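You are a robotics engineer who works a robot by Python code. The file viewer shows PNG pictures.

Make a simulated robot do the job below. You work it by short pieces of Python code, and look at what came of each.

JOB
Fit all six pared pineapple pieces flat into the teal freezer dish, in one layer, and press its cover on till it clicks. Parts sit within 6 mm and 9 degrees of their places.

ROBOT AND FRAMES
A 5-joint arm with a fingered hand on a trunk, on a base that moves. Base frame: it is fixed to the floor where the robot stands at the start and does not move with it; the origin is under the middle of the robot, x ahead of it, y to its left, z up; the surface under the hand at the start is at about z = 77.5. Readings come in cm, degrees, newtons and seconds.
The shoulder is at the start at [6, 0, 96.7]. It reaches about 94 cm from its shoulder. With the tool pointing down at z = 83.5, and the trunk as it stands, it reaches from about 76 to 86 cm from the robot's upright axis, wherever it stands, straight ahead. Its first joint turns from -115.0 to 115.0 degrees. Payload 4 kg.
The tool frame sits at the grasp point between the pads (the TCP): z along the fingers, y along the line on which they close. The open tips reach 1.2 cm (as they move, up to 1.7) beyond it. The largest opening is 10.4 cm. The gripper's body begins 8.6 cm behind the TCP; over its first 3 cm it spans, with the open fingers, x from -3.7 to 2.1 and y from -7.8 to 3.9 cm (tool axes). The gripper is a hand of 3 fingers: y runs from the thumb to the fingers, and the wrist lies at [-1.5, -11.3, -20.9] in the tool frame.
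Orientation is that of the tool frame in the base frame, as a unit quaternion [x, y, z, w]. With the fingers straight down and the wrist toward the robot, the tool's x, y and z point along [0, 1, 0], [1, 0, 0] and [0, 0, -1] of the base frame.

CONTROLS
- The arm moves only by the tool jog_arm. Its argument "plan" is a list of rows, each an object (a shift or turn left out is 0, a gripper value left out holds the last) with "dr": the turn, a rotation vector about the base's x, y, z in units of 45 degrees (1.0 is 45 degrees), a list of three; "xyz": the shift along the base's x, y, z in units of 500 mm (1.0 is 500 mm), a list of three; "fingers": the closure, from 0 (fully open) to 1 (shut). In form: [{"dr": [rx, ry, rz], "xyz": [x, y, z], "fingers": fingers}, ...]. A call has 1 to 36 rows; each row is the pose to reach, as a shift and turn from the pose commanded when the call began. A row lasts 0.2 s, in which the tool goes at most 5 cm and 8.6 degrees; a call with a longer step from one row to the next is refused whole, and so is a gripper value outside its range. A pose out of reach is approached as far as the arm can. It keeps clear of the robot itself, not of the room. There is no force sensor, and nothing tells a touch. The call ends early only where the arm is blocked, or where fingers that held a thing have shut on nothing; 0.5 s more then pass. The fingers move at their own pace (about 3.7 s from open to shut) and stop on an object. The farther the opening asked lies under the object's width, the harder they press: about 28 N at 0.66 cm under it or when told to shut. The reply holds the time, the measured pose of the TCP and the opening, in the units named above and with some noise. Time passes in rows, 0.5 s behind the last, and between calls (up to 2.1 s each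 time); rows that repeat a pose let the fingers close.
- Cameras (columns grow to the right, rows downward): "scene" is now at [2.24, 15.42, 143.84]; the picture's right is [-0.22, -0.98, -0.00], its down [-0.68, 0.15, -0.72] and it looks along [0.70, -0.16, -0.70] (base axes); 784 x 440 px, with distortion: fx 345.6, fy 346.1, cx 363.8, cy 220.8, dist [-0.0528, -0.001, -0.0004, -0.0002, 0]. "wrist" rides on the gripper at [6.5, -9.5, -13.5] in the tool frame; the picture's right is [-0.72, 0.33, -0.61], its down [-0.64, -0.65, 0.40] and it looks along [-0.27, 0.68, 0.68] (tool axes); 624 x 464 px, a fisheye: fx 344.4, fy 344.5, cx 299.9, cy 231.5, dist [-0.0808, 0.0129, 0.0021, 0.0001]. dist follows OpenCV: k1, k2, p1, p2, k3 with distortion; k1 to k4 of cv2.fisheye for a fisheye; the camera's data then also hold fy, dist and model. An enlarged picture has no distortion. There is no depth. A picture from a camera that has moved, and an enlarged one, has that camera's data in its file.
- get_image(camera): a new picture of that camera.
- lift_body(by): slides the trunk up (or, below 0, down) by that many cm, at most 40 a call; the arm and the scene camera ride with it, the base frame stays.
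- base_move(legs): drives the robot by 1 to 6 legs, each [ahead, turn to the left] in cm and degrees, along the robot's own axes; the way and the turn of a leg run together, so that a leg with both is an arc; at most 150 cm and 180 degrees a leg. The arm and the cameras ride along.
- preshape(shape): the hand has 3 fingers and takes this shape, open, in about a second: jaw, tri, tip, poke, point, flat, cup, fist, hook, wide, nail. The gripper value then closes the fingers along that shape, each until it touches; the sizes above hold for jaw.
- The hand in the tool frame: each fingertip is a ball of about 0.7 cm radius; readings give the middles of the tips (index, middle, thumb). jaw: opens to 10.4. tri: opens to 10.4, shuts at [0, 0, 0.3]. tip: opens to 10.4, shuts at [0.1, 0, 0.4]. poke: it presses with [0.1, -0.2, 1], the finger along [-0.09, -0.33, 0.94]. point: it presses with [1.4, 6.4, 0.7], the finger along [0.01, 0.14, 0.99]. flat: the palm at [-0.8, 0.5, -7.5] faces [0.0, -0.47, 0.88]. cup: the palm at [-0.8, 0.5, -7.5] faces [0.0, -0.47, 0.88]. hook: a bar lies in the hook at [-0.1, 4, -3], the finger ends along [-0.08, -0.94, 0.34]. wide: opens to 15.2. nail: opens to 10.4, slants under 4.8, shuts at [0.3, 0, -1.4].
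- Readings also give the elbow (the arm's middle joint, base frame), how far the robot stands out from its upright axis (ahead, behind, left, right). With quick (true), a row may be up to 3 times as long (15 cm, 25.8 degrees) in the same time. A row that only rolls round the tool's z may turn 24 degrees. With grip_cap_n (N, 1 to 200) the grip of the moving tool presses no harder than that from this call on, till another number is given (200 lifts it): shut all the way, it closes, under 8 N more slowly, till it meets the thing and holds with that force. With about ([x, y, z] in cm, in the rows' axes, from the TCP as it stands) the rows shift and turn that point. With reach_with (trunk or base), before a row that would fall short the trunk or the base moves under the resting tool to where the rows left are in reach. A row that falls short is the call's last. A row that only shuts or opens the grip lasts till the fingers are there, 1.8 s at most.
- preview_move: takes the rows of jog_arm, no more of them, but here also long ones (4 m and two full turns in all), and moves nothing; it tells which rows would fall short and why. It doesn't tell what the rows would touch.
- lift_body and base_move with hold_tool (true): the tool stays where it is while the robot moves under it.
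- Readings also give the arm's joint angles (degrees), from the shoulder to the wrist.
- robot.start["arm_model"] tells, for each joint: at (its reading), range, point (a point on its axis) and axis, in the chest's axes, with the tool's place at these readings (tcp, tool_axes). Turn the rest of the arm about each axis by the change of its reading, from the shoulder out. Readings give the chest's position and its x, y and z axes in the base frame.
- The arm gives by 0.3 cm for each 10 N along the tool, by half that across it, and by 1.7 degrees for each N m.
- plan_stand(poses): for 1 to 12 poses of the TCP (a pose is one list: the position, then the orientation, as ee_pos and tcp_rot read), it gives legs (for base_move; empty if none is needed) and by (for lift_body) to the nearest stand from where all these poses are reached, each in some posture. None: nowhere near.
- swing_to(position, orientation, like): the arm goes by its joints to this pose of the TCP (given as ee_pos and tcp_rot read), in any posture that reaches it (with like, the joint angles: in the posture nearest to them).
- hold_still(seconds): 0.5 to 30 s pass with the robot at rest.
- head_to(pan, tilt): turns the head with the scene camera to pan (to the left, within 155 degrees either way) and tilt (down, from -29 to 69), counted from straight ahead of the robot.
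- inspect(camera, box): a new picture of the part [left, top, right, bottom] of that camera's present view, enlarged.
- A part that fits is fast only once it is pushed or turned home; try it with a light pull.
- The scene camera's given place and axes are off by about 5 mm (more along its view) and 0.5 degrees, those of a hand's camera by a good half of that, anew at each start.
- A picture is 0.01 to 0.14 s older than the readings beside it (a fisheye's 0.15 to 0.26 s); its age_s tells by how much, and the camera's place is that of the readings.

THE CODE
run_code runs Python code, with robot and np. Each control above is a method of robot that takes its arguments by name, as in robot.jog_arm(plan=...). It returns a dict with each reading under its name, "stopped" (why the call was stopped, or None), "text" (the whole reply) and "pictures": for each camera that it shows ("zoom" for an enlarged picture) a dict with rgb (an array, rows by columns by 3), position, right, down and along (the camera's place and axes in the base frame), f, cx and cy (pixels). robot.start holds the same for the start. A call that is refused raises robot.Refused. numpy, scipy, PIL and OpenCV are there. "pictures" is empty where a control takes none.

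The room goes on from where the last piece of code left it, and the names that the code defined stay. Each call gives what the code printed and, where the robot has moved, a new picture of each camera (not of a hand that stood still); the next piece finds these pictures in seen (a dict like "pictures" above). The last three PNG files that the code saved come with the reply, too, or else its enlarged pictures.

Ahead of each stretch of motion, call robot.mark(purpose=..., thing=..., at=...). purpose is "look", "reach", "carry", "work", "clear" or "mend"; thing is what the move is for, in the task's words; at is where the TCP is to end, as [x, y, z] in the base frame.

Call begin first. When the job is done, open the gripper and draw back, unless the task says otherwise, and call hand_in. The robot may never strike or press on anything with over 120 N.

Request:
begin()

```text
The code runs in /workdir/runs/start0.
clock: 0.0
ee_pos: [30.35, -57.47, 101.85]
tcp_rot: [0.983, 0.185, 0.002, -0.001]
width: 10.37
shape: jaw
fingertips: [[0.61, 5.85, 0.3], [-1.04, 5.91, 0.33], [-0.08, -5.97, 0.19]]
joint angles: [68.4, 20.8, 0.0, 82.0, 0.0, 40.1, 0.3]
elbow: [11.62, -14.27, 127.15]
trunk travel left (down, up): [-48.0, 51.0]
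robot x, y, heading: [-0.21, 0.1, -0.2]
stands out: [34.1, 28.6, 32.6, 65.2]
chest position: [0.04, 0.11, 96.7]
chest axes: [[1.0, 0.0, 0.0], [0.0, 1.0, 0.0001], [0.0, -0.0001, 1.0]]
head pan, tilt: [-12.7, 44.2]
at 0 s; pictures: scene, wrist
```

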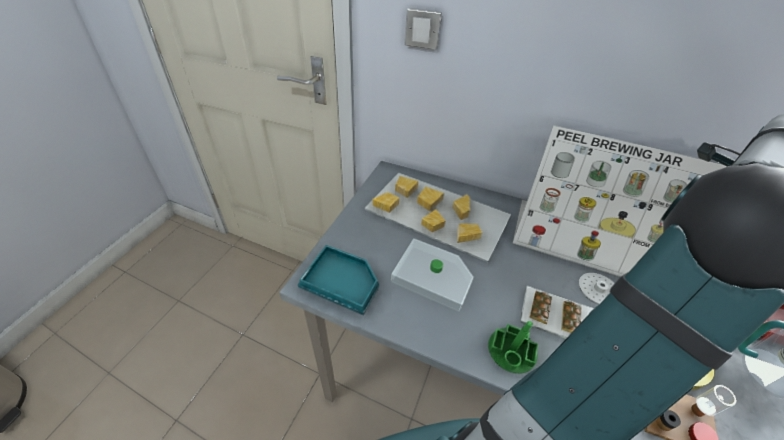

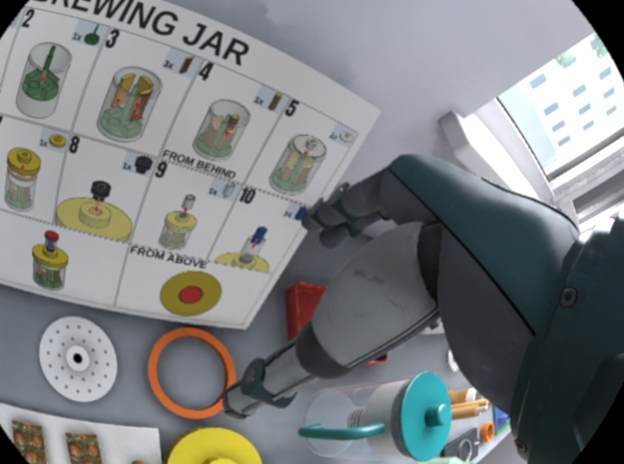

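```python
import json
from PIL import Image
s=robot.start
print({k:v for k,v in s.items() if k not in('pictures','text')})
for c,p in s['pictures'].items(): print(c,{k:v for k,v in p.items() if k!='rgb'})
r=robot.inspect(camera='scene',box=[280,150,530,330])
z=r['pictures']['zoom']; print({k:v for k,v in z.items() if k!='rgb'}, z['rgb'].shape)
r=robot.inspect(camera='scene',box=[280,230,410,330]); zd=r['pictures']['zoom']
r=robot.inspect(camera='scene',box=[360,160,500,260]); zp=r['pictures']['zoom']
```

```text
{'stopped': None, 'clock': 0.0, 'ee_pos': [30.35, -57.47, 101.85], 'tcp_rot': [0.983, 0.185, 0.002, -0.001], 'width': 10.37, 'shape': 'jaw', 'fingertips': [[0.61, 5.85, 0.3], [-1.04, 5.91, 0.33], [-0.08, -5.97, 0.19]], 'joint angles': [68.4, 20.8, 0.0, 82.0, 0.0, 40.1, 0.3], 'elbow': [11.62, -14.27, 127.15], 'trunk travel left (down, up)': [-48.0, 51.0], 'robot x, y, heading': [-0.21, 0.1, -0.2], 'stands out': [34.1, 28.6, 32.6, 65.2], 'chest position': [0.04, 0.11, 96.7], 'chest axes': [[1.0, 0.0, 0.0], [0.0, 1.0, 0.0001], [0.0, -0.0001, 1.0]], 'head pan, tilt': [-12.7, 44.2], 'arm_model': {'at': [68.45, 20.85, 0.0, 82.02, 0.0, 40.14, 0.25], 'range': [[-112.0, 112.0], [-18.0, 155.0], [0.0, 0.0], [2.0, 147.0], [0.0, 0.0], [-115.0, 115.0], [-172.0, 172.0]], 'point': [[6.0, 0.01, -9.99], [6.0, 0.01, 0.01], [7.33, -3.36, 9.52], [11.72, -14.47, 30.39], [16.09, -25.54, 31.51], [24.72, -47.4, 26.14], [26.27, -51.32, 20.55]], 'axis': [[0.0, -0.0001, -1.0], [0.9301, 0.3673, 0.0], [0.0, 0.0, 0.0], [0.9301, 0.3673, 0.0], [0.0, 0.0, 0.0], [0.9301, 0.3673, 0.0], [0.221, -0.5597, -0.7987]], 'slides': [False, False, False, False, False, False, False], 'tcp': [30.31, -57.4, 5.22], 'tool_axes': [[0.9314, 0.364, 0.0027], [0.364, -0.9314, 0.0], [0.0025, 0.001, -1.0]]}}
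scene {'position': array([  2.24,  15.42, 143.84]), 'right': array([-2.199e-01, -9.755e-01, -1.000e-04]), 'down': array([-0.6807,  0.1535, -0.7163]), 'along': array([ 0.6988, -0.1575, -0.6977]), 'f': 345.6, 'cx': 363.8, 'cy': 220.8, 'fy': 346.1, 'dist': array([-0.0528, -0.001 , -0.0004, -0.0002,  0.    ]), 'model': 'radial', 'age_s': 0.091}
wrist {'position': array([ 32.99, -46.08, 115.38]), 'right': array([-0.553 , -0.5659,  0.6115]), 'down': array([-0.8332,  0.3764, -0.4052]), 'along': array([-0.0009, -0.7336, -0.6796]), 'f': 344.4, 'cx': 299.9, 'cy': 231.5, 'fy': 344.5, 'dist': array([-0.0808,  0.0129,  0.0021,  0.0001]), 'model': 'fisheye', 'age_s': 0.25}
{'position': array([  2.24,  15.42, 143.84]), 'right': array([-2.199e-01, -9.755e-01, -1.000e-04]), 'down': array([-0.6807,  0.1535, -0.7163]), 'along': array([ 0.6988, -0.1575, -0.6977]), 'f': 838.1, 'cx': 289.0, 'cy': 173.8, 'age_s': 0.091} (443, 784, 3)
at 0 s; pictures: 002_zoom.png, 003_zoom.png, 004_zoom.png
```

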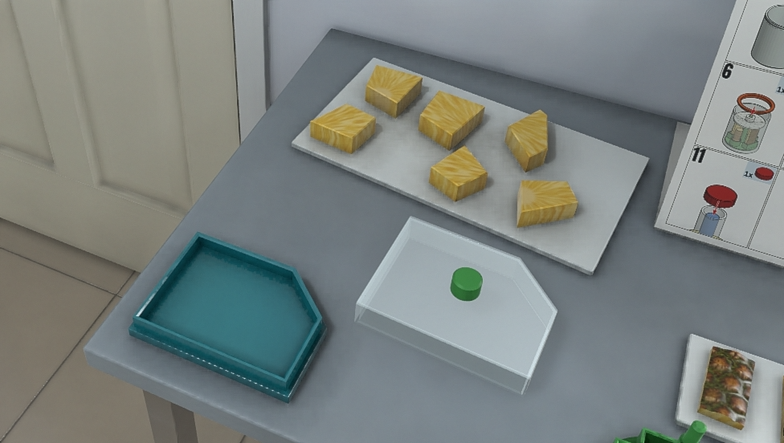

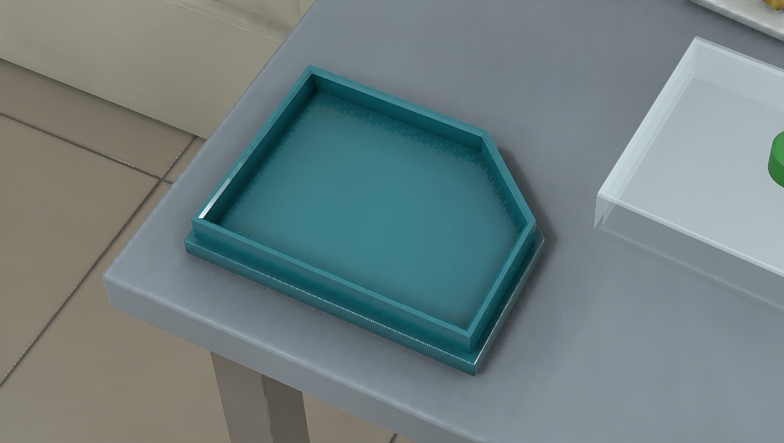

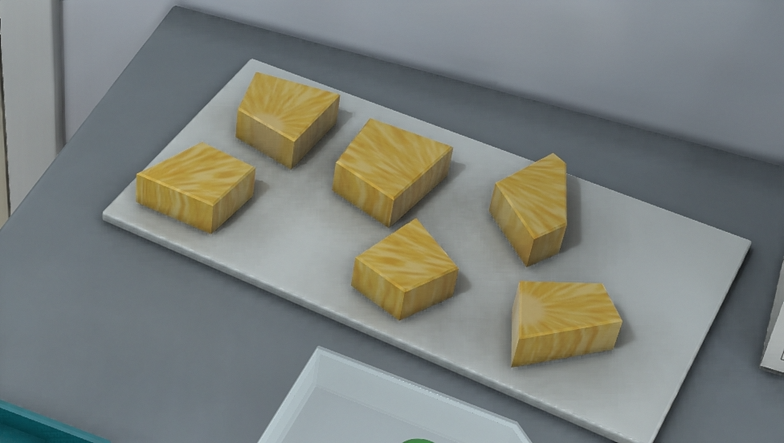

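```python
import cv2, pickle
def ray(p,u,v):
    if 'dist' in p and p.get('model'):
        K=np.array([[p['f'],0,p['cx']],[0,p['fy'],p['cy']],[0,0,1.]])
        pt=np.array([[[u,v]]],float)
        if p['model']=='fisheye': n=cv2.fisheye.undistortPoints(pt,K,np.array(p['dist'],float))[0,0]
        else: n=cv2.undistortPoints(pt,K,np.array(p['dist'],float))[0,0]
    else: n=np.array([(u-p['cx'])/p['f'],(v-p['cy'])/p['f']])
    return n[0]*np.array(p['right'])+n[1]*np.array(p['down'])+np.array(p['along'])
def bp(p,u,v,z):
    d=ray(p,u,v); o=np.array(p['position']); return o+d*(z-o[2])/d[2]
def proj(p,P):
    P=np.atleast_2d(np.array(P,float))-np.array(p['position'])
    c=np.stack([P@np.array(p['right']),P@np.array(p['down']),P@np.array(p['along'])],1)
    if 'dist' in p and p.get('model'):
        d=p['dist']
        if p['model']=='fisheye':
            r=np.hypot(c[:,0],c[:,1])+1e-12; th=np.arctan2(r,c[:,2]); td=th*(1+d[0]*th**2+d[1]*th**4+d[2]*th**6+d[3]*th**8)
            x=c[:,0]/r*td;y=c[:,1]/r*td
        else:
            a=c[:,0]/c[:,2];b=c[:,1]/c[:,2];r2=a*a+b*b;k=1+d[0]*r2+d[1]*r2**2+d[4]*r2**3
            x=a*k+2*d[2]*a*b+d[3]*(r2+2*a*a);y=b*k+d[2]*(r2+2*b*b)+2*d[3]*a*b
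        return np.stack([x*p['f']+p['cx'],y*p['fy']+p['cy']],1)
    return np.stack([c[:,0]/c[:,2]*p['f']+p['cx'],c[:,1]/c[:,2]*p['f']+p['cy']],1)
def ortho(p,xr,yr,z,s=40):
    # image up=+x, left=+y
    xs=np.arange(xr[1],xr[0],-1/s); ys=np.arange(yr[1],yr[0],-1/s)
    X,Y=np.meshgrid(xs,ys,indexing='ij')
    uv=proj(p,np.stack([X.ravel(),Y.ravel(),np.full(X.size,z)],1)).astype(np.float32)
    return cv2.remap(np.ascontiguousarray(p['rgb']),uv[:,0].reshape(X.shape),uv[:,1].reshape(X.shape),cv2.INTER_CUBIC)
def save(n,a): Image.fromarray(np.asarray(a,np.uint8)).save(n)
def zoom(box,cam='scene'): return robot.inspect(camera=cam,box=box)['pictures']['zoom']
Z1=zoom([368,172,448,217]);Z2=zoom([412,190,492,245])
for z in (zd,zp,Z1,Z2): print(z['f'],z['cx'],z['cy'],z['rgb'].shape)
```

```text
1519.9 475.5 -40.6 (443, 784, 3)
1519.9 97.9 269.4 (443, 784, 3)
3374.4 -41.5 479.3 (443, 784, 3)
2770.3 -319.4 248.0 (443, 784, 3)
at 0 s; pictures: 005_zoom.png, 006_zoom.png
```

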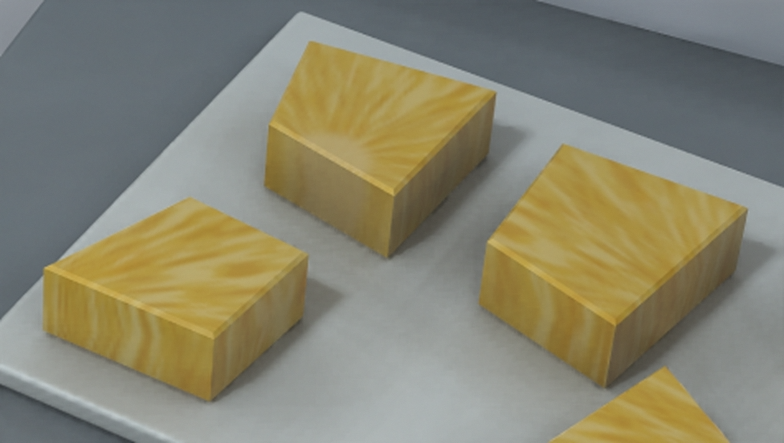

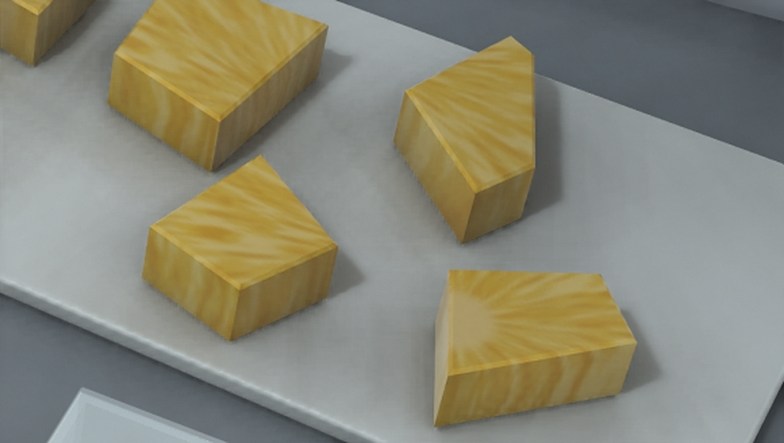

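```python
def height(p,top,bot,zb):
    B=bp(p,*bot,zb); d=ray(p,*top); o=np.array(p['position'])
    t=np.dot(B[:2]-o[:2],d[:2])/np.dot(d[:2],d[:2]); P=o+t*d
    return round(P[2]-zb,2), np.round(np.linalg.norm(P[:2]-B[:2]),2)
zb=78.2
print(height(Z1,(214,336),(210,402),zb),height(Z1,(394,194),(388,258),zb),height(Z1,(616,323),(606,388),zb),height(Z2,(239,288),(231,340),zb),height(Z2,(448,375),(436,427),zb),height(Z2,(475,192),(463,243),zb))
print('board',height(zp,(104,213),(104,220),77.5))
print('dish',height(zd,(476,364),(475,376),77.5),height(zd,(470,337),(470,352),78.4),height(zd,(185,240),(187,253),77.5),height(zd,(192,219),(194,235),78.4))
print('cover',height(zd,(597,196),(595,228),77.5))
px={'A':(Z1,[(44,267),(214,336),(308,254),(190,197)]),
'B':(Z1,[(270,124),(394,194),(496,93),(310,41)]),
'C':(Z1,[(487,241),(616,323),(747,209),(563,144)]),
'D':(Z2,[(150,227),(239,288),(338,246),(261,155)]),
'E':(Z2,[(405,92),(475,192),(534,167),(534,54),(512,36)]),
'F':(Z2,[(448,375),(636,343),(601,274),(449,269)])}
def descr(P):
    n=len(P);L=[np.linalg.norm(P[(i+1)%n]-P[i]) for i in range(n)]
    A=[]
    for i in range(n):
        a=P[i-1]-P[i];b=P[(i+1)%n]-P[i];A.append(np.degrees(np.arccos(a@b/np.linalg.norm(a)/np.linalg.norm(b))))
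    ar=0.5*sum(P[i,0]*P[(i+1)%n,1]-P[i,1]*P[(i+1)%n,0] for i in range(n))
    return 'L',np.round(L,2).tolist(),'ang',np.round(A,1).tolist(),'area',round(ar,2)
pieces={}
for k,(p,l) in px.items():
    P=np.array([bp(p,*q,80.7)[:2] for q in l]);pieces[k]=P;print(k,P.round(2).tolist(),descr(P))
din=np.array([bp(zd,*q,79.6)[:2] for q in [(204,218),(466,329),(528,225),(481,137),(315,74)]]);print(din.round(2),descr(din))
dout=np.array([bp(zd,*q,79.6)[:2] for q in [(192,219),(470,337),(537,225),(486,131),(310,66)]]);print(dout.round(2),descr(dout))
ZD=zoom([292,240,384,318]);ZC=zoom([386,234,480,314])
```

```text
(np.float64(2.52), np.float64(0.02)) (np.float64(2.46), np.float64(0.04)) (np.float64(2.48), np.float64(0.05)) (np.float64(2.4), np.float64(0.07)) (np.float64(2.39), np.float64(0.08)) (np.float64(2.35), np.float64(0.06))
board (np.float64(0.61), np.float64(0.0))
dish (np.float64(1.1), np.float64(0.05)) (np.float64(1.35), np.float64(0.0)) (np.float64(1.13), np.float64(0.05)) (np.float64(1.36), np.float64(0.07))
cover (np.float64(2.78), np.float64(0.05))
A [[73.45, -3.14], [69.52, -7.09], [72.34, -10.69], [75.56, -8.07]] ('L', [5.57, 4.57, 4.16, 5.36], 'ang', [68.1, 97.2, 88.9, 105.9], 'area', np.float64(23.36))
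B [[78.36, -11.34], [74.38, -13.95], [78.3, -18.47], [82.05, -13.72]] ('L', [4.76, 5.98, 6.05, 4.39], 'ang', [113.9, 82.4, 79.2, 84.5], 'area', np.float64(27.34))
C [[71.75, -15.91], [67.56, -18.28], [71.45, -23.8], [75.51, -19.6]] ('L', [4.81, 6.75, 5.84, 5.26], 'ang', [106.1, 84.3, 79.2, 90.5], 'area', np.float64(31.54))
D [[63.05, -14.13], [59.73, -15.96], [60.84, -19.82], [65.56, -18.98]] ('L', [3.79, 4.02, 4.79, 5.47], 'ang', [88.4, 102.8, 96.1, 72.7], 'area', np.float64(19.93))
E [[67.52, -25.04], [62.26, -25.27], [62.97, -27.73], [68.42, -30.29], [69.5, -29.95]] ('L', [5.26, 2.56, 6.02, 1.13, 5.3], 'ang', [109.5, 76.4, 131.3, 137.8, 85.0], 'area', np.float64(22.67))
F [[54.67, -20.94], [54.66, -27.3], [57.75, -27.62], [59.05, -22.91]] ('L', [6.36, 3.11, 4.88, 4.8], 'ang', [65.8, 95.7, 99.5, 98.9], 'area', np.float64(21.41))
[[51.02 18.78]
 [41.63  7.01]
 [46.91  2.59]
 [53.08  3.66]
 [59.56 11.75]] ('L', [15.05, 6.89, 6.26, 10.37, 11.06], 'ang', [89.1, 91.4, 130.2, 138.5, 90.8], 'area', np.float64(156.93))
[[51.09 19.39]
 [41.16  6.92]
 [46.81  2.14]
 [53.43  3.3 ]
 [60.22 11.94]] ('L', [15.94, 7.41, 6.72, 10.99, 11.78], 'ang', [89.3, 91.7, 129.8, 138.1, 91.1], 'area', np.float64(178.34))
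at 0 s; pictures: 007_zoom.png, 008_zoom.png
```

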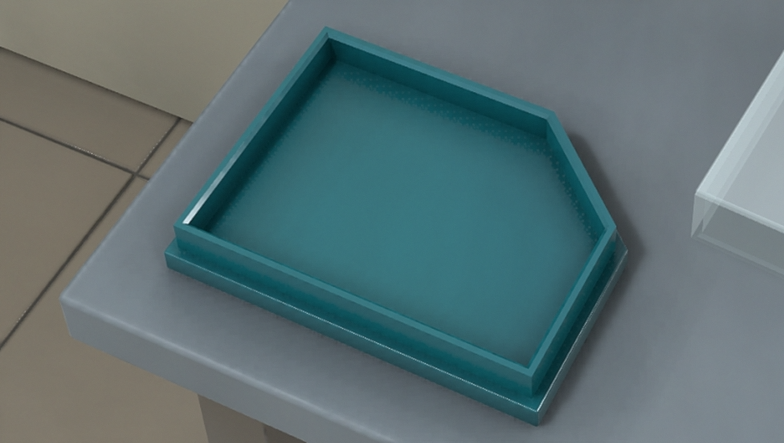

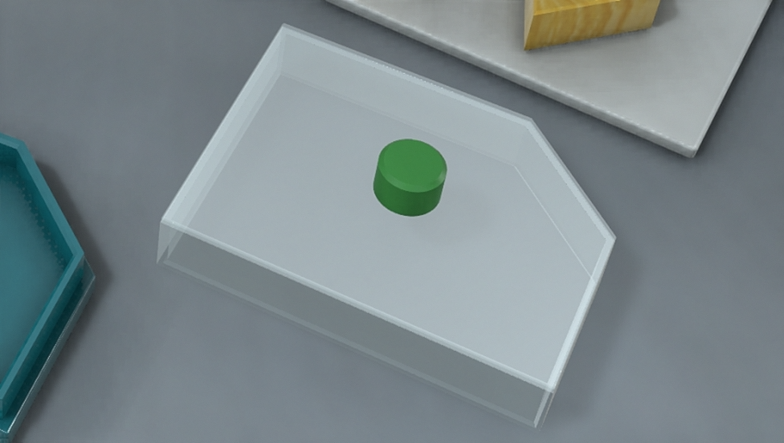

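```python
S0=robot.get_image(camera='scene')['pictures']['scene']
save('a.png',cv2.resize(S0['rgb'],None,fx=2,fy=2,interpolation=cv2.INTER_CUBIC))
print('table corner',bp(ZD,60,296,77.5),bp(ZD,292,0,77.5), bp(S0,500,390,77.5), bp(S0,382,161,77.5))
for n,q in dict(leg=(329,400),doorL=(228,234),doorR=(300,262),corner=(170,213),lw=(0,355),thing=(25,385),thing2=(20,425),thing3=(0,365)).items(): print(n,bp(S0,*q,0).round(1))
for q in [(380,438),(420,425),(470,419)]: print([bp(S0,*q,z).round(1) for z in (20,30,40)])
save('b.png',ortho(S0,(-30,170),(-100,150),0,4))
help(robot)
```

```text
table corner [50.1951999  24.31430258 77.5       ] [64.18444221 13.10666707 77.5       ] [ 19.17218921 -14.35991538  77.5       ] [ 95.31745419 -11.81249489  77.5       ]
leg [50.9 18.5  0. ]
doorL [152.9  62.    0. ]
doorR [123.1  23.    0. ]
corner [179.5  98.9   0. ]
lw [ 97.6 162.7   0. ]
thing [ 80.8 144.3   0. ]
thing2 [ 63.9 139.9   0. ]
thing3 [ 92.4 160.4   0. ]
[array([29.1,  4.1, 20. ]), array([26.9,  5. , 30. ]), array([24.8,  5.9, 40. ])]
[array([29.8, -9.5, 20. ]), array([27.6, -7.5, 30. ]), array([25.4, -5.5, 40. ])]
[array([ 27.7, -26.1,  20. ]), array([ 25.6, -22.7,  30. ]), array([ 23.6, -19.4,  40. ])]
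Help on Robot in module __main__ object:

class Robot(builtins.object)
 |  Methods defined here:
 |
 |  __getattr__(self, name)
 |
 |  __init__(self)
 |      Initialize self.  See help(type(self)) for accurate signature.
 |
 |  ----------------------------------------------------------------------
 |  Data descriptors defined here:
 |
 |  __dict__
 |      dictionary for instance variables
 |
 |  __weakref__
 |      list of weak references to the object
 |
 |  ----------------------------------------------------------------------
 |  Data and other attributes defined here:
 |
 |  Refused = <class '__main__.Refused'>
at 0 s; pictures: a.png, b.png
```

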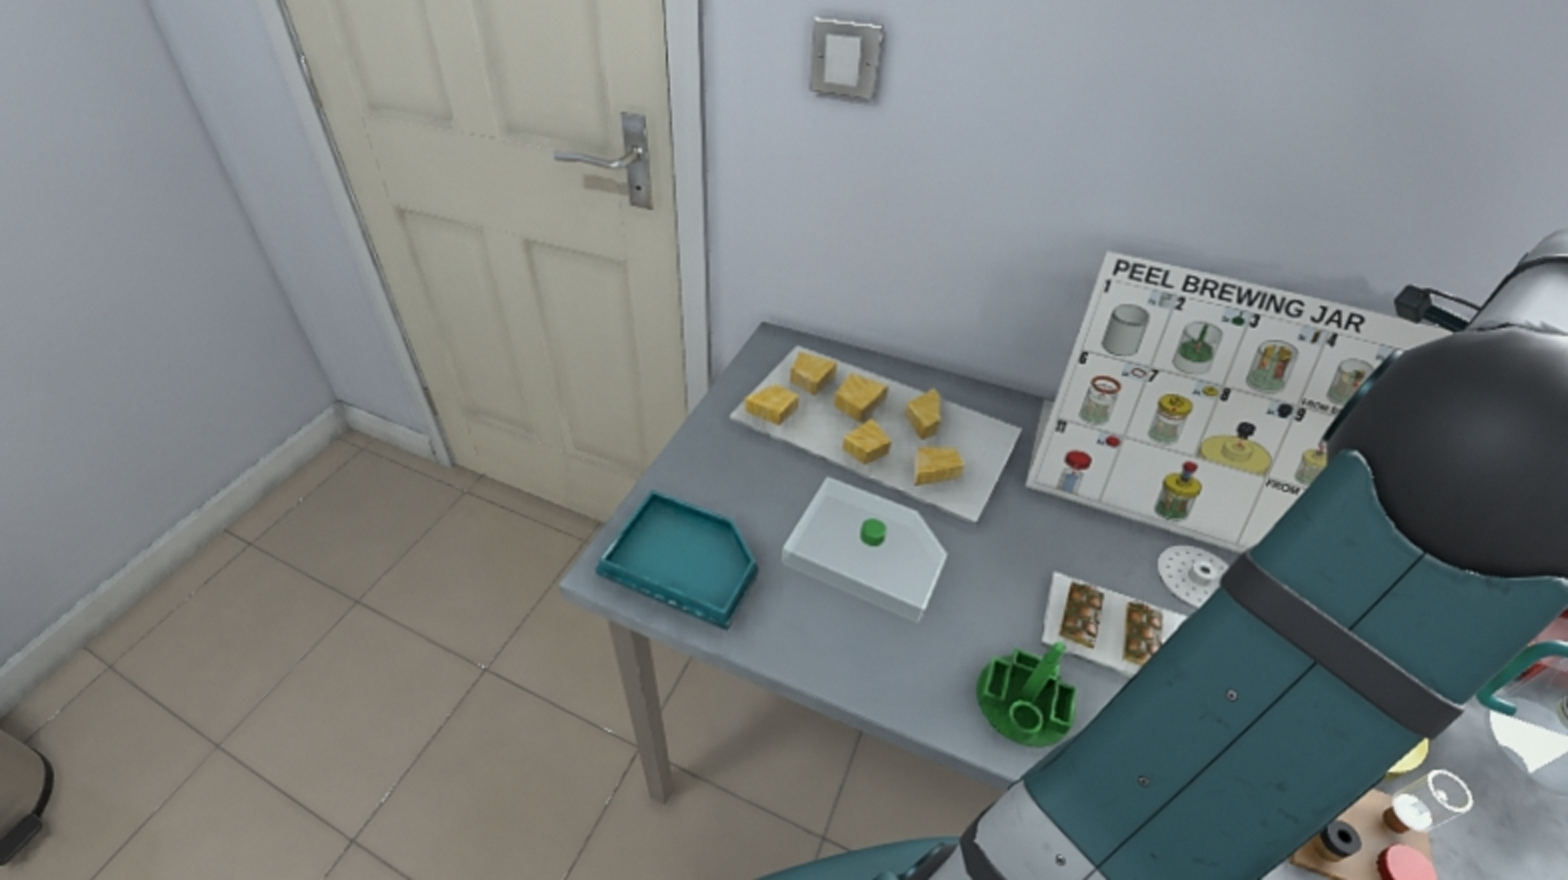

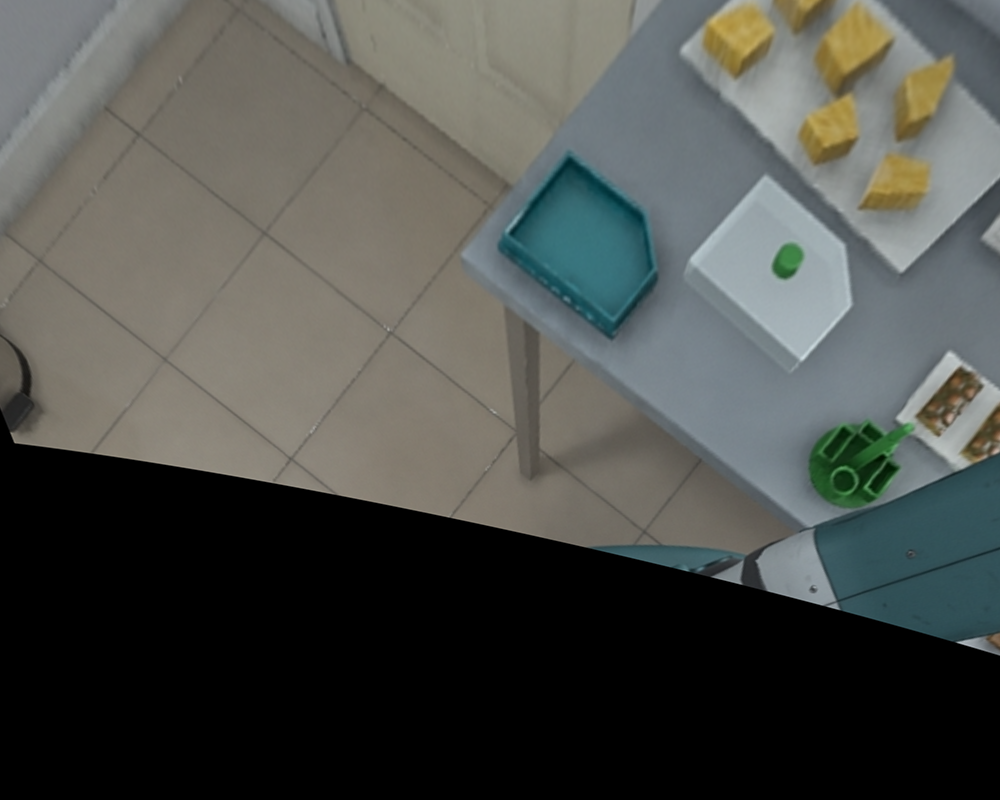

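```python
LOG=[]
def keep(r,tag=''):
    global last
    last=r; LOG.append((tag,r))
    print(tag,{k:v for k,v in r.items() if k not in('pictures','text')})
    return r
robot.mark(purpose='look',thing='floor round the table corner',at=s['ee_pos'])
r=keep(robot.head_to(pan=65,tilt=66),'head')
print(r['text'],r['pictures'].keys())
print({k:v for k,v in r['pictures']['scene'].items() if k!='rgb'})
```

```text
head {'stopped': None, 'clock': 1.9, 'ee_pos': [30.35, -57.47, 101.85], 'tcp_rot': [0.983, 0.185, 0.002, -0.001], 'width': 10.37, 'shape': 'jaw', 'fingertips': [[0.61, 5.85, 0.3], [-1.04, 5.91, 0.33], [-0.08, -5.97, 0.19]], 'joint angles': [68.5, 20.8, 0.0, 82.0, 0.0, 40.1, 0.3], 'elbow': [11.62, -14.27, 127.15], 'trunk travel left (down, up)': [-48.0, 51.0], 'robot x, y, heading': [-0.21, 0.1, -0.2], 'stands out': [34.1, 28.6, 32.6, 65.2], 'chest position': [0.04, 0.11, 96.7], 'chest axes': [[1.0, 0.0, 0.0], [0.0, 1.0, 0.0001], [0.0, -0.0001, 1.0]], 'head pan, tilt': [65.0, 66.1]}
clock: 1.9
ee_pos: [30.35, -57.47, 101.85]
tcp_rot: [0.983, 0.185, 0.002, -0.001]
width: 10.37
shape: jaw
fingertips: [[0.61, 5.85, 0.3], [-1.04, 5.91, 0.33], [-0.08, -5.97, 0.19]]
joint angles: [68.5, 20.8, 0.0, 82.0, 0.0, 40.1, 0.3]
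elbow: [11.62, -14.27, 127.15]
trunk travel left (down, up): [-48.0, 51.0]
robot x, y, heading: [-0.21, 0.1, -0.2]
stands out: [34.1, 28.6, 32.6, 65.2]
chest position: [0.04, 0.11, 96.7]
chest axes: [[1.0, 0.0, 0.0], [0.0, 1.0, 0.0001], [0.0, -0.0001, 1.0]]
head pan, tilt: [65.0, 66.1] dict_keys([])
Traceback (most recent call last):
  File "code5", line 10, in <module>
    print({k:v for k,v in r['pictures']['scene'].items() if k!='rgb'})
                          ~~~~~~~~~~~~~^^^^^^^^^
KeyError: 'scene'
at 2 s; pictures: scene, wrist
```

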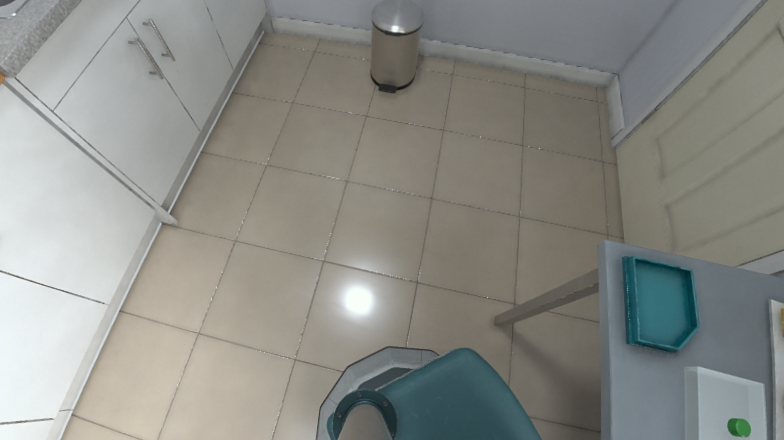

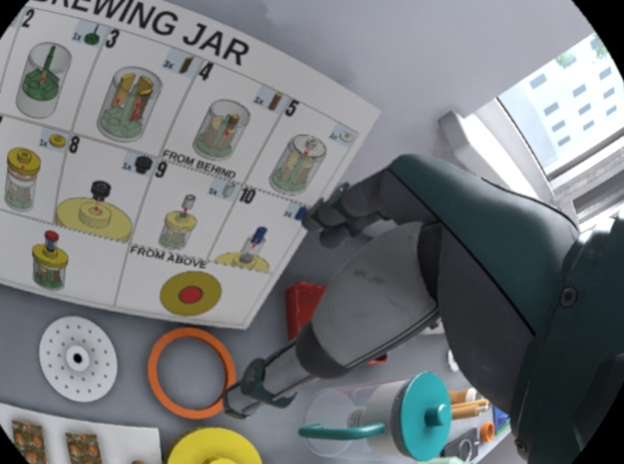

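```python
S1=seen['scene'];print({k:v for k,v in S1.items() if k!='rgb'})
O=np.array([50.2,24.3]);TA=np.radians(-128.7)
def R2(a): return np.array([[np.cos(a),-np.sin(a)],[np.sin(a),np.cos(a)]])
def toT(p): return (np.array(p)[...,:2]-O)@R2(TA)
def frT(p): return np.array(p)[...,:2]@R2(TA).T+O
for q in [(319,409),(347,367),(389,347),(432,350)]: print([ (bp(S1,*q,z)[:2].round(1), np.hypot(*bp(S1,*q,z)[:2]).round(1)) for z in (5,15,25)])
for q in [(466,348),(376,390),(540,436)]: print([ (bp(S1,*q,z)[:2].round(1), np.hypot(*bp(S1,*q,z)[:2]).round(1)) for z in (70,80,86)])
for n,q in dict(leg=(494,320),leg2=(499,326),cab=(178,222),cab2=(62,435),bin=(388,93)).items(): print(n,bp(S1,*q,0).round(1),toT(bp(S1,*q,0)).round(1))
ZD2=zoom([605,248,725,358])
zoom([300,300,560,440])
```

```text
{'position': array([ -3.43,  22.79, 141.04]), 'right': array([ 0.9066, -0.422 ,  0.    ]), 'down': array([-0.3857, -0.8287, -0.4056]), 'along': array([ 0.1711,  0.3677, -0.914 ]), 'f': 345.6, 'cx': 363.8, 'cy': 220.8, 'fy': 346.1, 'dist': array([-0.0528, -0.001 , -0.0004, -0.0002,  0.    ]), 'model': 'radial', 'age_s': 0.115}
[(array([-22.8,  18.6]), np.float64(29.4)), (array([-21.4,  18.9]), np.float64(28.5)), (array([-19.9,  19.2]), np.float64(27.7))]
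[(array([-8.2, 27.1]), np.float64(28.3)), (array([-7.8, 26.8]), np.float64(27.9)), (array([-7.5, 26.5]), np.float64(27.5))]
[(array([ 8.9, 26.9]), np.float64(28.3)), (array([ 8. , 26.6]), np.float64(27.8)), (array([ 7. , 26.3]), np.float64(27.2))]
[(array([22.9, 19.1]), np.float64(29.8)), (array([20.9, 19.4]), np.float64(28.5)), (array([19. , 19.6]), np.float64(27.3))]
[(array([16.5, 18.3]), np.float64(24.7)), (array([13.7, 18.9]), np.float64(23.4)), (array([12. , 19.3]), np.float64(22.8))]
[(array([-2.6, 19.1]), np.float64(19.3)), (array([-2.8, 19.6]), np.float64(19.8)), (array([-2.8, 19.9]), np.float64(20.1))]
[(array([20.9, -0.9]), np.float64(20.9)), (array([17.4,  2.4]), np.float64(17.6)), (array([15.4,  4.4]), np.float64(16.0))]
leg [51.9 18.1  0. ] [3.7 5.2]
leg2 [52.5 15.3  0. ] [5.6 7.4]
cab [-53.6 114.5   0. ] [  -5.5 -137.4]
cab2 [-115.3   48.     0. ] [  85.  -143.9]
bin [ 66.5 142.2   0. ] [-102.2  -61. ]
at 2 s; pictures: 012_zoom.png, 013_zoom.png
```

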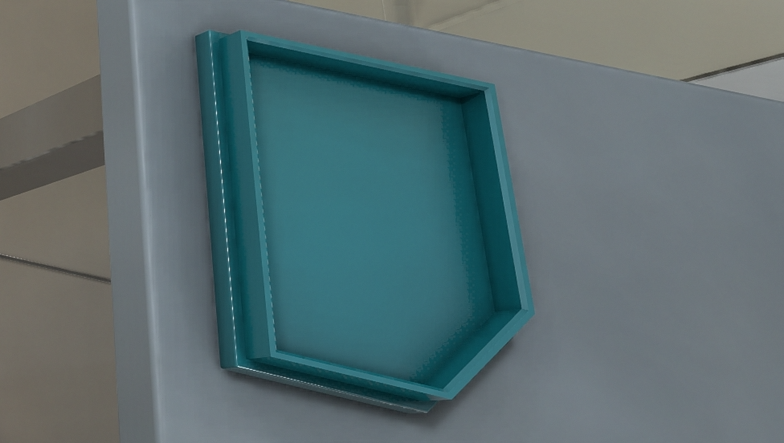

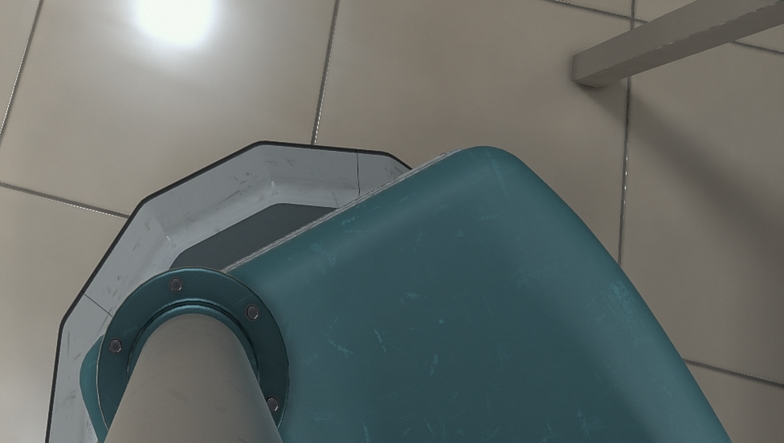

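```python
from scipy.optimize import least_squares, minimize
from scipy.spatial.transform import Rotation as Rot
def crops(p,pts,h=22,k=7,cols=5,gam=0.7):
    ims=[]
    im=(255*(p['rgb']/255.)**gam).astype(np.uint8)
    for (u,v) in pts:
        M=np.array([[k,0,k*(h-u)],[0,k,k*(h-v)]],float)
        c=cv2.warpAffine(im,M,(2*h*k,2*h*k),flags=cv2.INTER_CUBIC)
        cv2.drawMarker(c,(h*k,h*k),(255,0,0),cv2.MARKER_CROSS,9,1)
        cv2.putText(c,'%.0f,%.0f'%(u,v),(4,14),0,0.5,(255,255,255),1); c[-1]=0;c[:,-1]=0
        ims.append(c)
    while len(ims)%cols: ims.append(np.zeros_like(ims[0]))
    return np.vstack([np.hstack(ims[i:i+cols]) for i in range(0,len(ims),cols)])
save('a.png',np.vstack([crops(ZD,[(180,235),(532,385),(610,235),(548,122),(329,45)],h=40,k=4),crops(ZD2,[(235,40),(262,355),(435,395),(520,312),(482,92)],h=40,k=4)]))
def cen(P):
    x,y=P[:,0],P[:,1];c=x*np.roll(y,-1)-np.roll(x,-1)*y
    return np.array([((x+np.roll(x,-1))*c).sum(),((y+np.roll(y,-1))*c).sum()])/(3*c.sum())
def normals(P):
    e=np.roll(P,-1,0)-P;e/=np.linalg.norm(e,axis=1)[:,None];return np.stack([e[:,1],-e[:,0]],1)
def sep(P,Q):
    a=max(((Q-P[i])@n).min() for i,n in enumerate(normals(P)));b=max(((P-Q[i])@n).min() for i,n in enumerate(normals(Q)));return max(a,b)
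def place(P,x): return P@R2(x[2]).T+np.array(x[:2])
shape={k:toT(P)-cen(toT(P)) for k,P in pieces.items()}; home={k:np.r_[cen(toT(P)),0] for k,P in pieces.items()}
DI=np.array([[0,0],[15.0,0],[15.0,6.85],[10.35,11.0],[0,11.0]])
lay0=dict(A=(12.5,2.5,-77),B=(7,2.5,180),C=(3,8.3,5),D=(2.2,2.5,22),E=(12,7.5,35),F=(7.5,8,57))
def solve_layout(shape,DI,lay0):
    ks=list(lay0);x0=np.r_[np.concatenate([[v[0],v[1],np.radians(v[2])] for v in lay0.values()]),-0.3]
    N=normals(DI)
    def con(x):
        Ps=[place(shape[k],x[3*i:3*i+3]) for i,k in enumerate(ks)];c=[]
        for i,P in enumerate(Ps):
            for j,n in enumerate(N): c+=list(-(P-DI[j])@n-x[-1])
            for Q in Ps[:i]: c.append(sep(P,Q)-x[-1])
        return np.array(c)
    r=minimize(lambda x:-x[-1],x0,constraints=dict(type='ineq',fun=con),method='SLSQP',options=dict(maxiter=300))
    return {k:r.x[3*i:3*i+3] for i,k in enumerate(ks)},r.x[-1]
lay,g=solve_layout(shape,DI,lay0);print(g,{k:(v[:2].round(2),np.degrees(v[2]).round(1)) for k,v in lay.items()});print(home)
def draw_layout(polys,DI,s=60):
    im=np.full((13*s,17*s,3),255,np.uint8);f=lambda P:np.round(np.stack([(P[:,0]+1)*s,(12-P[:,1])*s],1)*16).astype(np.int32)
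    cv2.polylines(im,[f(DI)],True,(0,120,140),1,cv2.LINE_AA,4)
    for k,P in polys.items():
        cv2.polylines(im,[f(P)],True,(200,120,0),1,cv2.LINE_AA,4);c=cen(P);cv2.putText(im,k,tuple(int(t) for t in f(c[None])[0]//16),0,0.8,(0,0,0),1)
        for i,q in enumerate(P): cv2.putText(im,str(i),tuple(int(t) for t in f((q*0.85+c*0.15)[None])[0]//16),0,0.45,(0,0,200),1)
    return im
save('b.png',draw_layout({k:place(shape[k],lay[k]) for k in lay},DI))
```

```text
0.07091403901018788 {'A': (array([12.31,  2.57]), np.float64(-76.1)), 'B': (array([7.01, 2.54]), np.float64(179.6)), 'C': (array([2.81, 8.01]), np.float64(5.8)), 'D': (array([2.11, 2.59]), np.float64(24.4)), 'E': (array([11.79,  7.38]), np.float64(34.7)), 'F': (array([7.52, 7.89]), np.float64(56.3))}
{'A': array([10.46098273, 37.20362967,  0.        ]), 'B': array([12.78014501, 46.18005041,  0.        ]), 'C': array([20.87141142, 44.07204848,  0.        ]), 'D': array([24.79611022, 35.52893561,  0.        ]), 'E': array([30.39250566, 44.59140326,  0.        ]), 'F': array([34.15136452, 35.41323993,  0.        ])}
at 2 s; pictures: a.png, b.png
```

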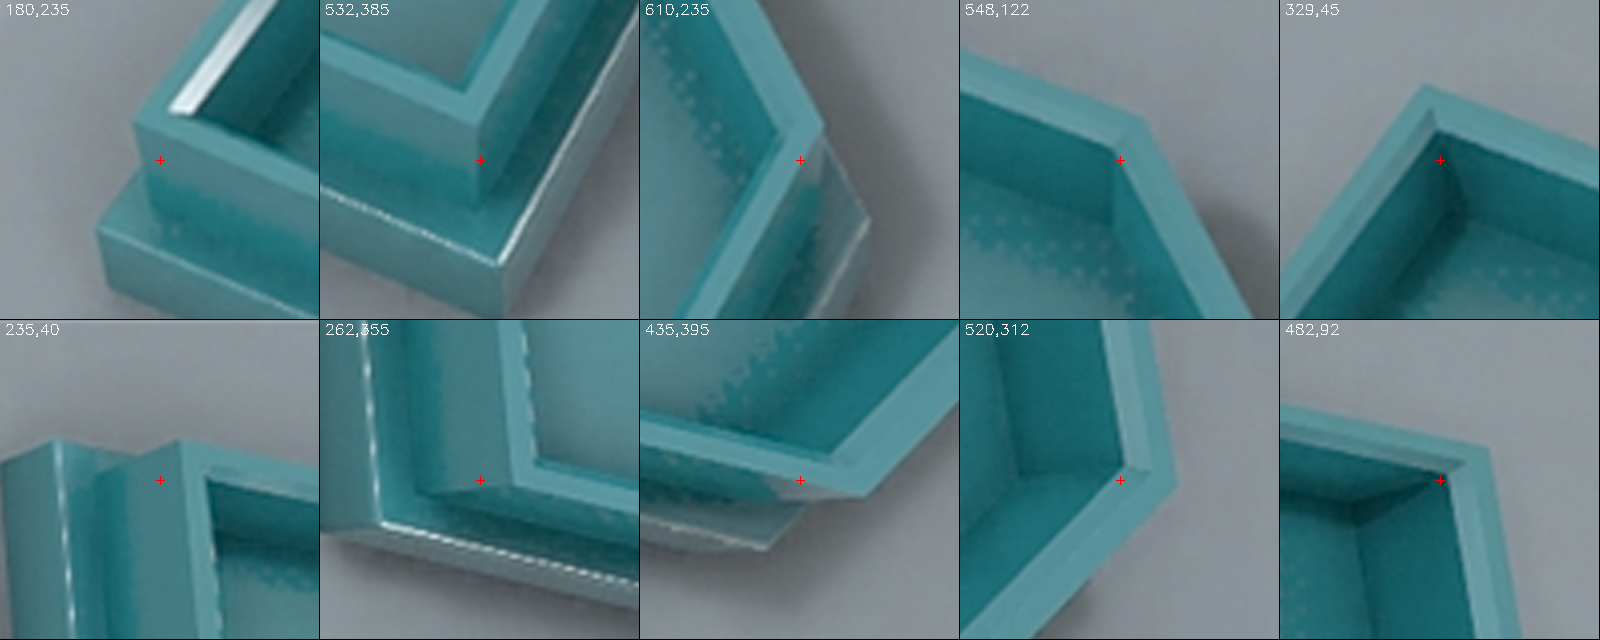

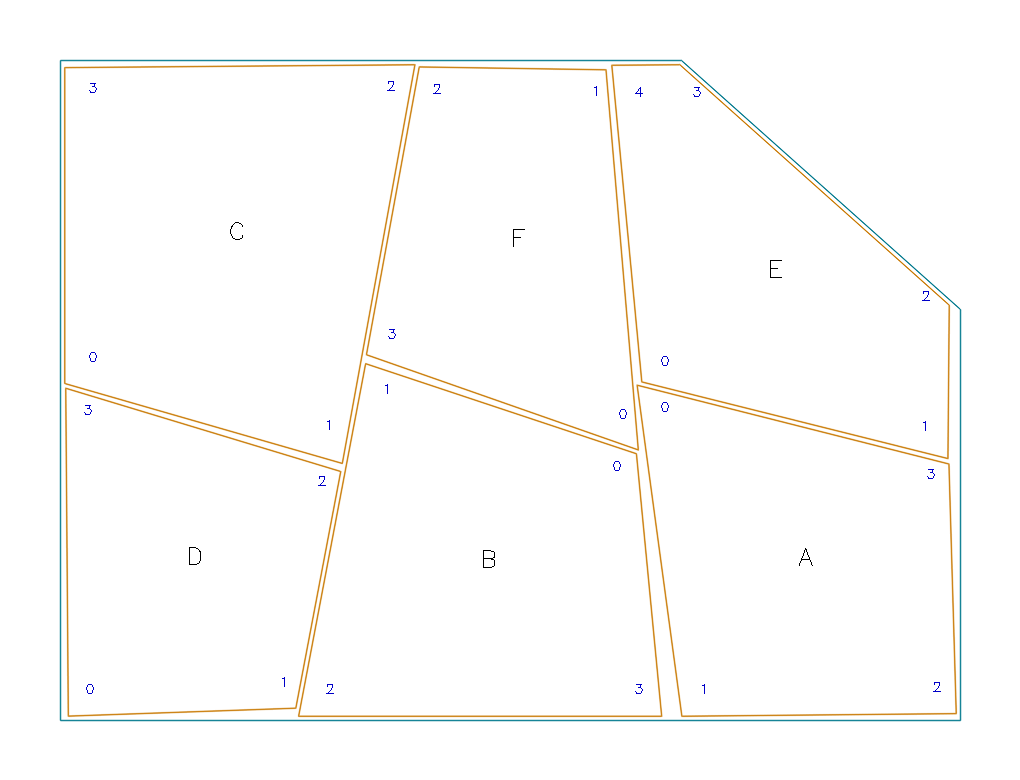

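```python
AM=s['arm_model'];JI=[0,1,3,5,6]
q0=np.array(AM['at'])[JI];AX=np.array(AM['axis'])[JI];AX/=np.linalg.norm(AX,axis=1)[:,None];PT=np.array(AM['point'])[JI];RG=np.array(AM['range'])[JI]
Rt0=Rot.from_matrix(np.array(AM['tool_axes']).T).as_matrix();pt0=np.array(AM['tcp'])
def fkc(q):
    R=Rt0.copy();p=pt0.copy()
    for i in range(4,-1,-1):
        Ri=Rot.from_rotvec(AX[i]*np.radians(q[i]-q0[i])).as_matrix();p=PT[i]+Ri@(p-PT[i]);R=Ri@R
    return p,R
def chest(r): return np.array(r['chest position']),Rot.from_matrix(np.array(r['chest axes']).T).as_matrix()
def Rz(a): return Rot.from_euler('z',a,degrees=True).as_matrix()
TAd=np.degrees(TA)
def chestT(X,Y,h,z=96.7): return np.r_[frT([X,Y]),z],Rz(h+TAd)
def fk(q,ch):
    p,R=fkc(q);return ch[0]+ch[1]@p,ch[1]@R
def tool(r): return np.array(r['ee_pos']),Rot.from_quat(r['tcp_rot']).as_matrix()
def joints(r): return np.array(r['joint angles'])[JI]
def Rdown(azT): return Rz(azT+TAd)@np.array([[0,1,0],[1,0,0],[0,0,-1.]])
def W(X,Y,z): return np.r_[frT([X,Y]),z]
def ik(p,R,ch,qi=None,wyaw=1.0):
    if qi is None:
        d=ch[1].T@(p-ch[0])-[6,0,0];qi=[-np.degrees(np.arctan2(d[1],d[0])),35,80,28,0]
    def f(q):
        a,B=fk(q,ch);e=Rot.from_matrix(B@R.T).as_rotvec()*57.3;return np.r_[(a-p)*50,e[0],e[1],e[2]*wyaw]
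    r=least_squares(f,np.clip(qi,RG[:,0]+.1,RG[:,1]-.1),bounds=(RG[:,0],RG[:,1]))
    a,B=fk(r.x,ch);return r.x,np.linalg.norm(a-p),Rot.from_matrix(B@R.T).as_rotvec()*57.3
def lane(t,R=35):
    # t: way along the lane, 0 at (3,3-R), growing round the corner
    if t<0: return 3-t,3-R,180
    if t<R*np.pi/2: a=t/R;return 3-R*np.sin(a),3-R*np.cos(a),180-np.degrees(a)
    return 3-R,3+t-R*np.pi/2,90
def baseT(r):
    c=chest(r);return np.r_[toT(c[0]),(np.degrees(np.arctan2(c[1][1,0],c[1][0,0]))-TAd)%360]
print(fk(joints(last),chest(last)),tool(last))
from scipy.optimize import brentq
np.set_printoptions(precision=2,suppress=True,linewidth=160)
D0=np.array([3.8,4.1])
def stand_on_lane(XY,az,R=35):
    def f(t):
        X,Y,h=lane(t,R);sh=np.array([X,Y])+6*np.array([np.cos(np.radians(h)),np.sin(np.radians(h))])
        return (np.array(XY)-sh)@[-np.sin(np.radians(az)),np.cos(np.radians(az))]-1.5
    ts=np.arange(-40,80,2.);v=[f(t) for t in ts]
    for i in range(len(ts)-1):
        if v[i]*v[i+1]<=0: return brentq(f,ts[i],ts[i+1])
for k,azs in dict(B=[82,90],A=[0,7],E=[50,62,72],F=[80,90],C=[82,90],D=[72,82]).items():
    for az in azs:
        rot=np.degrees(lay[k][2]) if k!='B' else 0
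        for nm,XY,a in (('pick',home[k][:2],az-rot),('place',D0+lay[k][:2],az)):
            t=stand_on_lane(XY,a);q,e,er=ik(W(*XY,81.5),Rdown(a),chestT(*lane(t)));print(k,nm,round(a),round(t,1),np.array(lane(t)),q,round(e,2),er)
print(toT(bp(S0,514,243,77.5)),[(z,toT(bp(S0,555,126,z))) for z in (95,100,105)])
```

```text
(array([ 30.3100257 , -57.32906782, 101.99372997]), array([[ 9.31962189e-01,  3.62536589e-01,  3.70127997e-03],
       [ 3.62540773e-01, -9.31967774e-01, -5.06555693e-04],
       [ 3.26582869e-03,  1.81395565e-03, -9.99993022e-01]])) (array([ 30.35, -57.47, 101.85]), array([[ 0.93157751,  0.36352533,  0.00356015],
       [ 0.36351733, -0.93158351,  0.0027046 ],
       [ 0.00429977, -0.00122536, -0.99999001]]))
B pick 82 -6.3 [  9.31 -32.   180.  ] [98.   64.28 40.86 37.87 -0.01] 0.0 [ 0. -0.  0.]
B place 82 -9.9 [ 12.9 -32.  180. ] [ 98.01   2.79 144.96  -4.75  -0.01] 0.0 [-0.  0. -0.]
B pick 90 -17.3 [ 20.28 -32.   180.  ] [90.01 62.45 44.35 36.21 -0.01] 0.0 [-0.  0. -0.]
B place 90 -15.3 [ 18.31 -32.   180.  ] [ 90.01   2.55 145.26  -4.8   -0.02] 0.0 [-0.  0. -0.]
A pick 76 2.0 [  1.   -31.94 176.72] [100.6   45.81  75.55  21.65  -0.01] 0.0 [ 0. -0.  0.]
A place 0 51.2 [-31.79  -0.8   96.23] [ 96.23  15.67 127.05   0.29  -0.01] 0.0 [ 0.  0. -0.]
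A pick 83 -6.6 [  9.62 -32.   180.  ] [96.88 44.18 78.53 20.29 -0.01] 0.0 [-0.  0. -0.]
A place 7 45.3 [-30.67  -6.56 105.85] [ 98.86  16.19 126.26   0.57  -0.01] 0.0 [ 0.  0. -0.]
E pick 15 71.9 [-32.    19.97  90.  ] [74.71 37.38 90.8  14.83 -0.01] 0.0 [ 0.  0. -0.]
E place 50 12.9 [ -9.57 -29.67 158.96] [108.96  17.03 124.96   1.02  -0.01] 0.0 [ 0. -0.  0.]
E pick 27 56.7 [-32.    4.7  90. ] [62.71 46.64 74.02 22.35 -0.01] 0.0 [ 0.  0. -0.]
E place 62 2.6 [  0.44 -31.91 175.8 ] [112.    14.8  128.02  -0.02 -21.16] 0.13 [-5.42 11.56 18.67]
E pick 37 41.5 [-29.44 -10.15 112.07] [74.77 65.93 37.7  39.38 -0.01] 0.0 [ 0.  0. -0.]
E place 72 -6.0 [  9.04 -32.   180.  ] [108.01  11.41 133.36  -1.76  -0.01] 0.0 [ 0. -0.  0.]
F pick 24 50.6 [-31.72  -1.41  97.23] [73.55 51.1  65.77 26.14 -0.01] 0.0 [ 0.  0. -0.]
F place 80 -8.1 [ 11.08 -32.   180.  ] [100.01  10.35 134.88  -2.22  -0.01] 0.0 [-0.  0. -0.]
F pick 34 36.6 [-27.29 -14.54 120.07] [86.39 63.31 42.7  36.99 -0.01] 0.0 [ 0.  0. -0.]
F place 90 -15.8 [ 18.82 -32.   180.  ] [ 90.01   9.81 135.64  -2.44  -0.01] 0.0 [-0.  0. -0.]
C pick 76 -6.8 [  9.77 -32.   180.  ] [103.78  61.77  45.65  35.59  -0.01] 0.0 [ 0. -0.  0.]
C place 82 -4.9 [  7.92 -32.   180.  ] [ 98.01  10.26 135.01  -2.26  -0.01] 0.0 [-0.  0. -0.]
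C pick 84 -17.7 [ 20.69 -32.   180.  ] [95.78 57.35 54.04 31.62 -0.01] 0.0 [-0.  0. -0.]
C place 90 -11.1 [ 14.11 -32.   180.  ] [ 90.01   9.97 135.42  -2.38  -0.01] 0.0 [-0.  0. -0.]
D pick 48 24.2 [-19.33 -23.95 140.35] [92.73 52.19 63.73 27.09 -0.01] 0.0 [-0.  0. -0.]
D place 72 2.0 [  1.03 -31.94 176.77] [104.78   4.15 143.25  -4.39  -0.01] 0.0 [-0.  0. -0.]
D pick 58 11.4 [ -8.19 -30.16 161.36] [103.75  53.43  61.42  28.16  -0.01] 0.0 [ 0. -0.  0.]
D place 82 -5.0 [  7.98 -32.   180.  ] [ 98.01   2.87 144.87  -4.73  -0.01] 0.0 [-0.  0. -0.]
[45.9  39.05] [(95, array([47.57, 72.89])), (100, array([46.48, 62.16])), (105, array([45.39, 51.44]))]
at 2 s; pictures: none, as the robot has not moved
```

```python
def arc(st,leg):
    X,Y,h=st;L,a=leg;h0=np.radians(h);ar=np.radians(a)
    c=L*np.sinc(ar/2/np.pi);return np.array([X+c*np.cos(h0+ar/2),Y+c*np.sin(h0+ar/2),h+a])
def ikp(p,ch,pitch,roll):
    d=ch[1].T@(p-ch[0])-[6,0,0]
    f=lambda x:fk([x[0],x[1],x[2],pitch-x[1]-x[2],roll],ch)[0]-p
    r=least_squares(f,[-np.degrees(np.arctan2(d[1],d[0])),35,80]);x=r.x
    q=np.array([x[0],x[1],x[2],pitch-x[1]-x[2],roll]);return q,np.linalg.norm(r.fun),fk(q,ch)[1]
def yawT(R): return (np.degrees(np.arctan2(R[1,1],R[0,1]))-TAd+90)%360-90
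for X in (3,5,7,9,11):
    ch=chestT(X,-32.5,178)
    q,e,R=ikp(W(*home['B'][:2],81.2),ch,143,-10)
    q2,e2,er=ik(W(*(D0+lay['B'][:2]),81.6),Rz(179.6)@R,ch,[100,35,95,87,170])
    print(X,q,round(e,2),round(yawT(R),1),R[2],q2,round(e2,2),er)
st=baseT(last);print(st)
goal=np.array([6,-32.5,178.])
def f(x):
    a=arc(arc(arc(st,[-9,32]),[0,x[0]]),[x[1],x[2]]);return a-goal
x=least_squares(f,[20,50,-5]).x;legs=[[-9,32],[0,x[0]],[x[1],x[2]]];print(legs)
a=st
for l in legs:
    for fr in (.25,.5,.75,1):
        b=arc(a,np.array(l)*fr);print(b,'leg dist',np.hypot(*(b[:2]-3.3)).round(1),'hand',toT(fk(joints(last),chestT(*b))[0]))
    a=b
```

```text
3 [ 99.99  70.74  28.7   43.56 -10.  ] 0.0 86.0 [-0.1  -0.01 -0.99] [106.76  35.15  94.19  87.51 165.14] 0.0 [ 1.58 -2.47 -2.48]
5 [ 98.58  68.77  32.51  41.72 -10.  ] 0.0 87.4 [-0.1  -0.01 -0.99] [103.99  34.33  95.67  86.91 166.18] 0.0 [ 1.33 -1.88 -1.96]
7 [ 97.16  67.31  35.32  40.37 -10.  ] 0.0 88.8 [-0.1  -0.01 -0.99] [101.15  33.63  96.91  86.41 167.27] 0.0 [ 1.02 -1.29 -1.4 ]
9 [ 95.73  66.2   37.45  39.34 -10.  ] 0.0 90.2 [-0.1  -0.01 -0.99] [ 98.23  33.07  97.93  86.   168.41] 0.0 [ 0.63 -0.73 -0.82]
11 [ 94.29  65.36  39.07  38.57 -10.  ] 0.0 91.7 [-0.1  -0.01 -0.99] [ 95.25  32.63  98.71  85.66 169.58] 0.0 [ 0.18 -0.19 -0.22]
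[ 50.24 -24.02 128.7 ]
[[-9, 32], [0, np.float64(28.733406098562565)], [np.float64(51.68516533602998), np.float64(-11.433406098450975)]]
[ 51.77 -25.67 136.7 ] leg dist 56.5 hand [69.13 36.89]
[ 53.51 -27.1  144.7 ] leg dist 58.7 hand [61.99 37.27]
[ 55.43 -28.27 152.7 ] leg dist 60.9 hand [54.87 36.66]
[ 57.49 -29.16 160.7 ] leg dist 63.2 hand [47.91 35.06]
[ 57.49 -29.16 167.88] leg dist 63.2 hand [39.95 33.36]
[ 57.49 -29.16 175.07] leg dist 63.2 hand [32.27 30.67]
[ 57.49 -29.16 182.25] leg dist 63.2 hand [24.99 27.05]
[ 57.49 -29.16 189.43] leg dist 63.2 hand [18.22 22.55]
[ 44.7  -30.95 186.58] leg dist 53.7 hand [ 8.05 22.64]
[ 31.83 -32.11 183.72] leg dist 45.5 hand [-2.1  23.24]
[ 18.92 -32.63 180.86] leg dist 39.2 hand [-12.21  24.35]
[  6.  -32.5 178. ] leg dist 35.9 hand [-22.25  25.96]
at 2 s; pictures: none, as the robot has not moved
```

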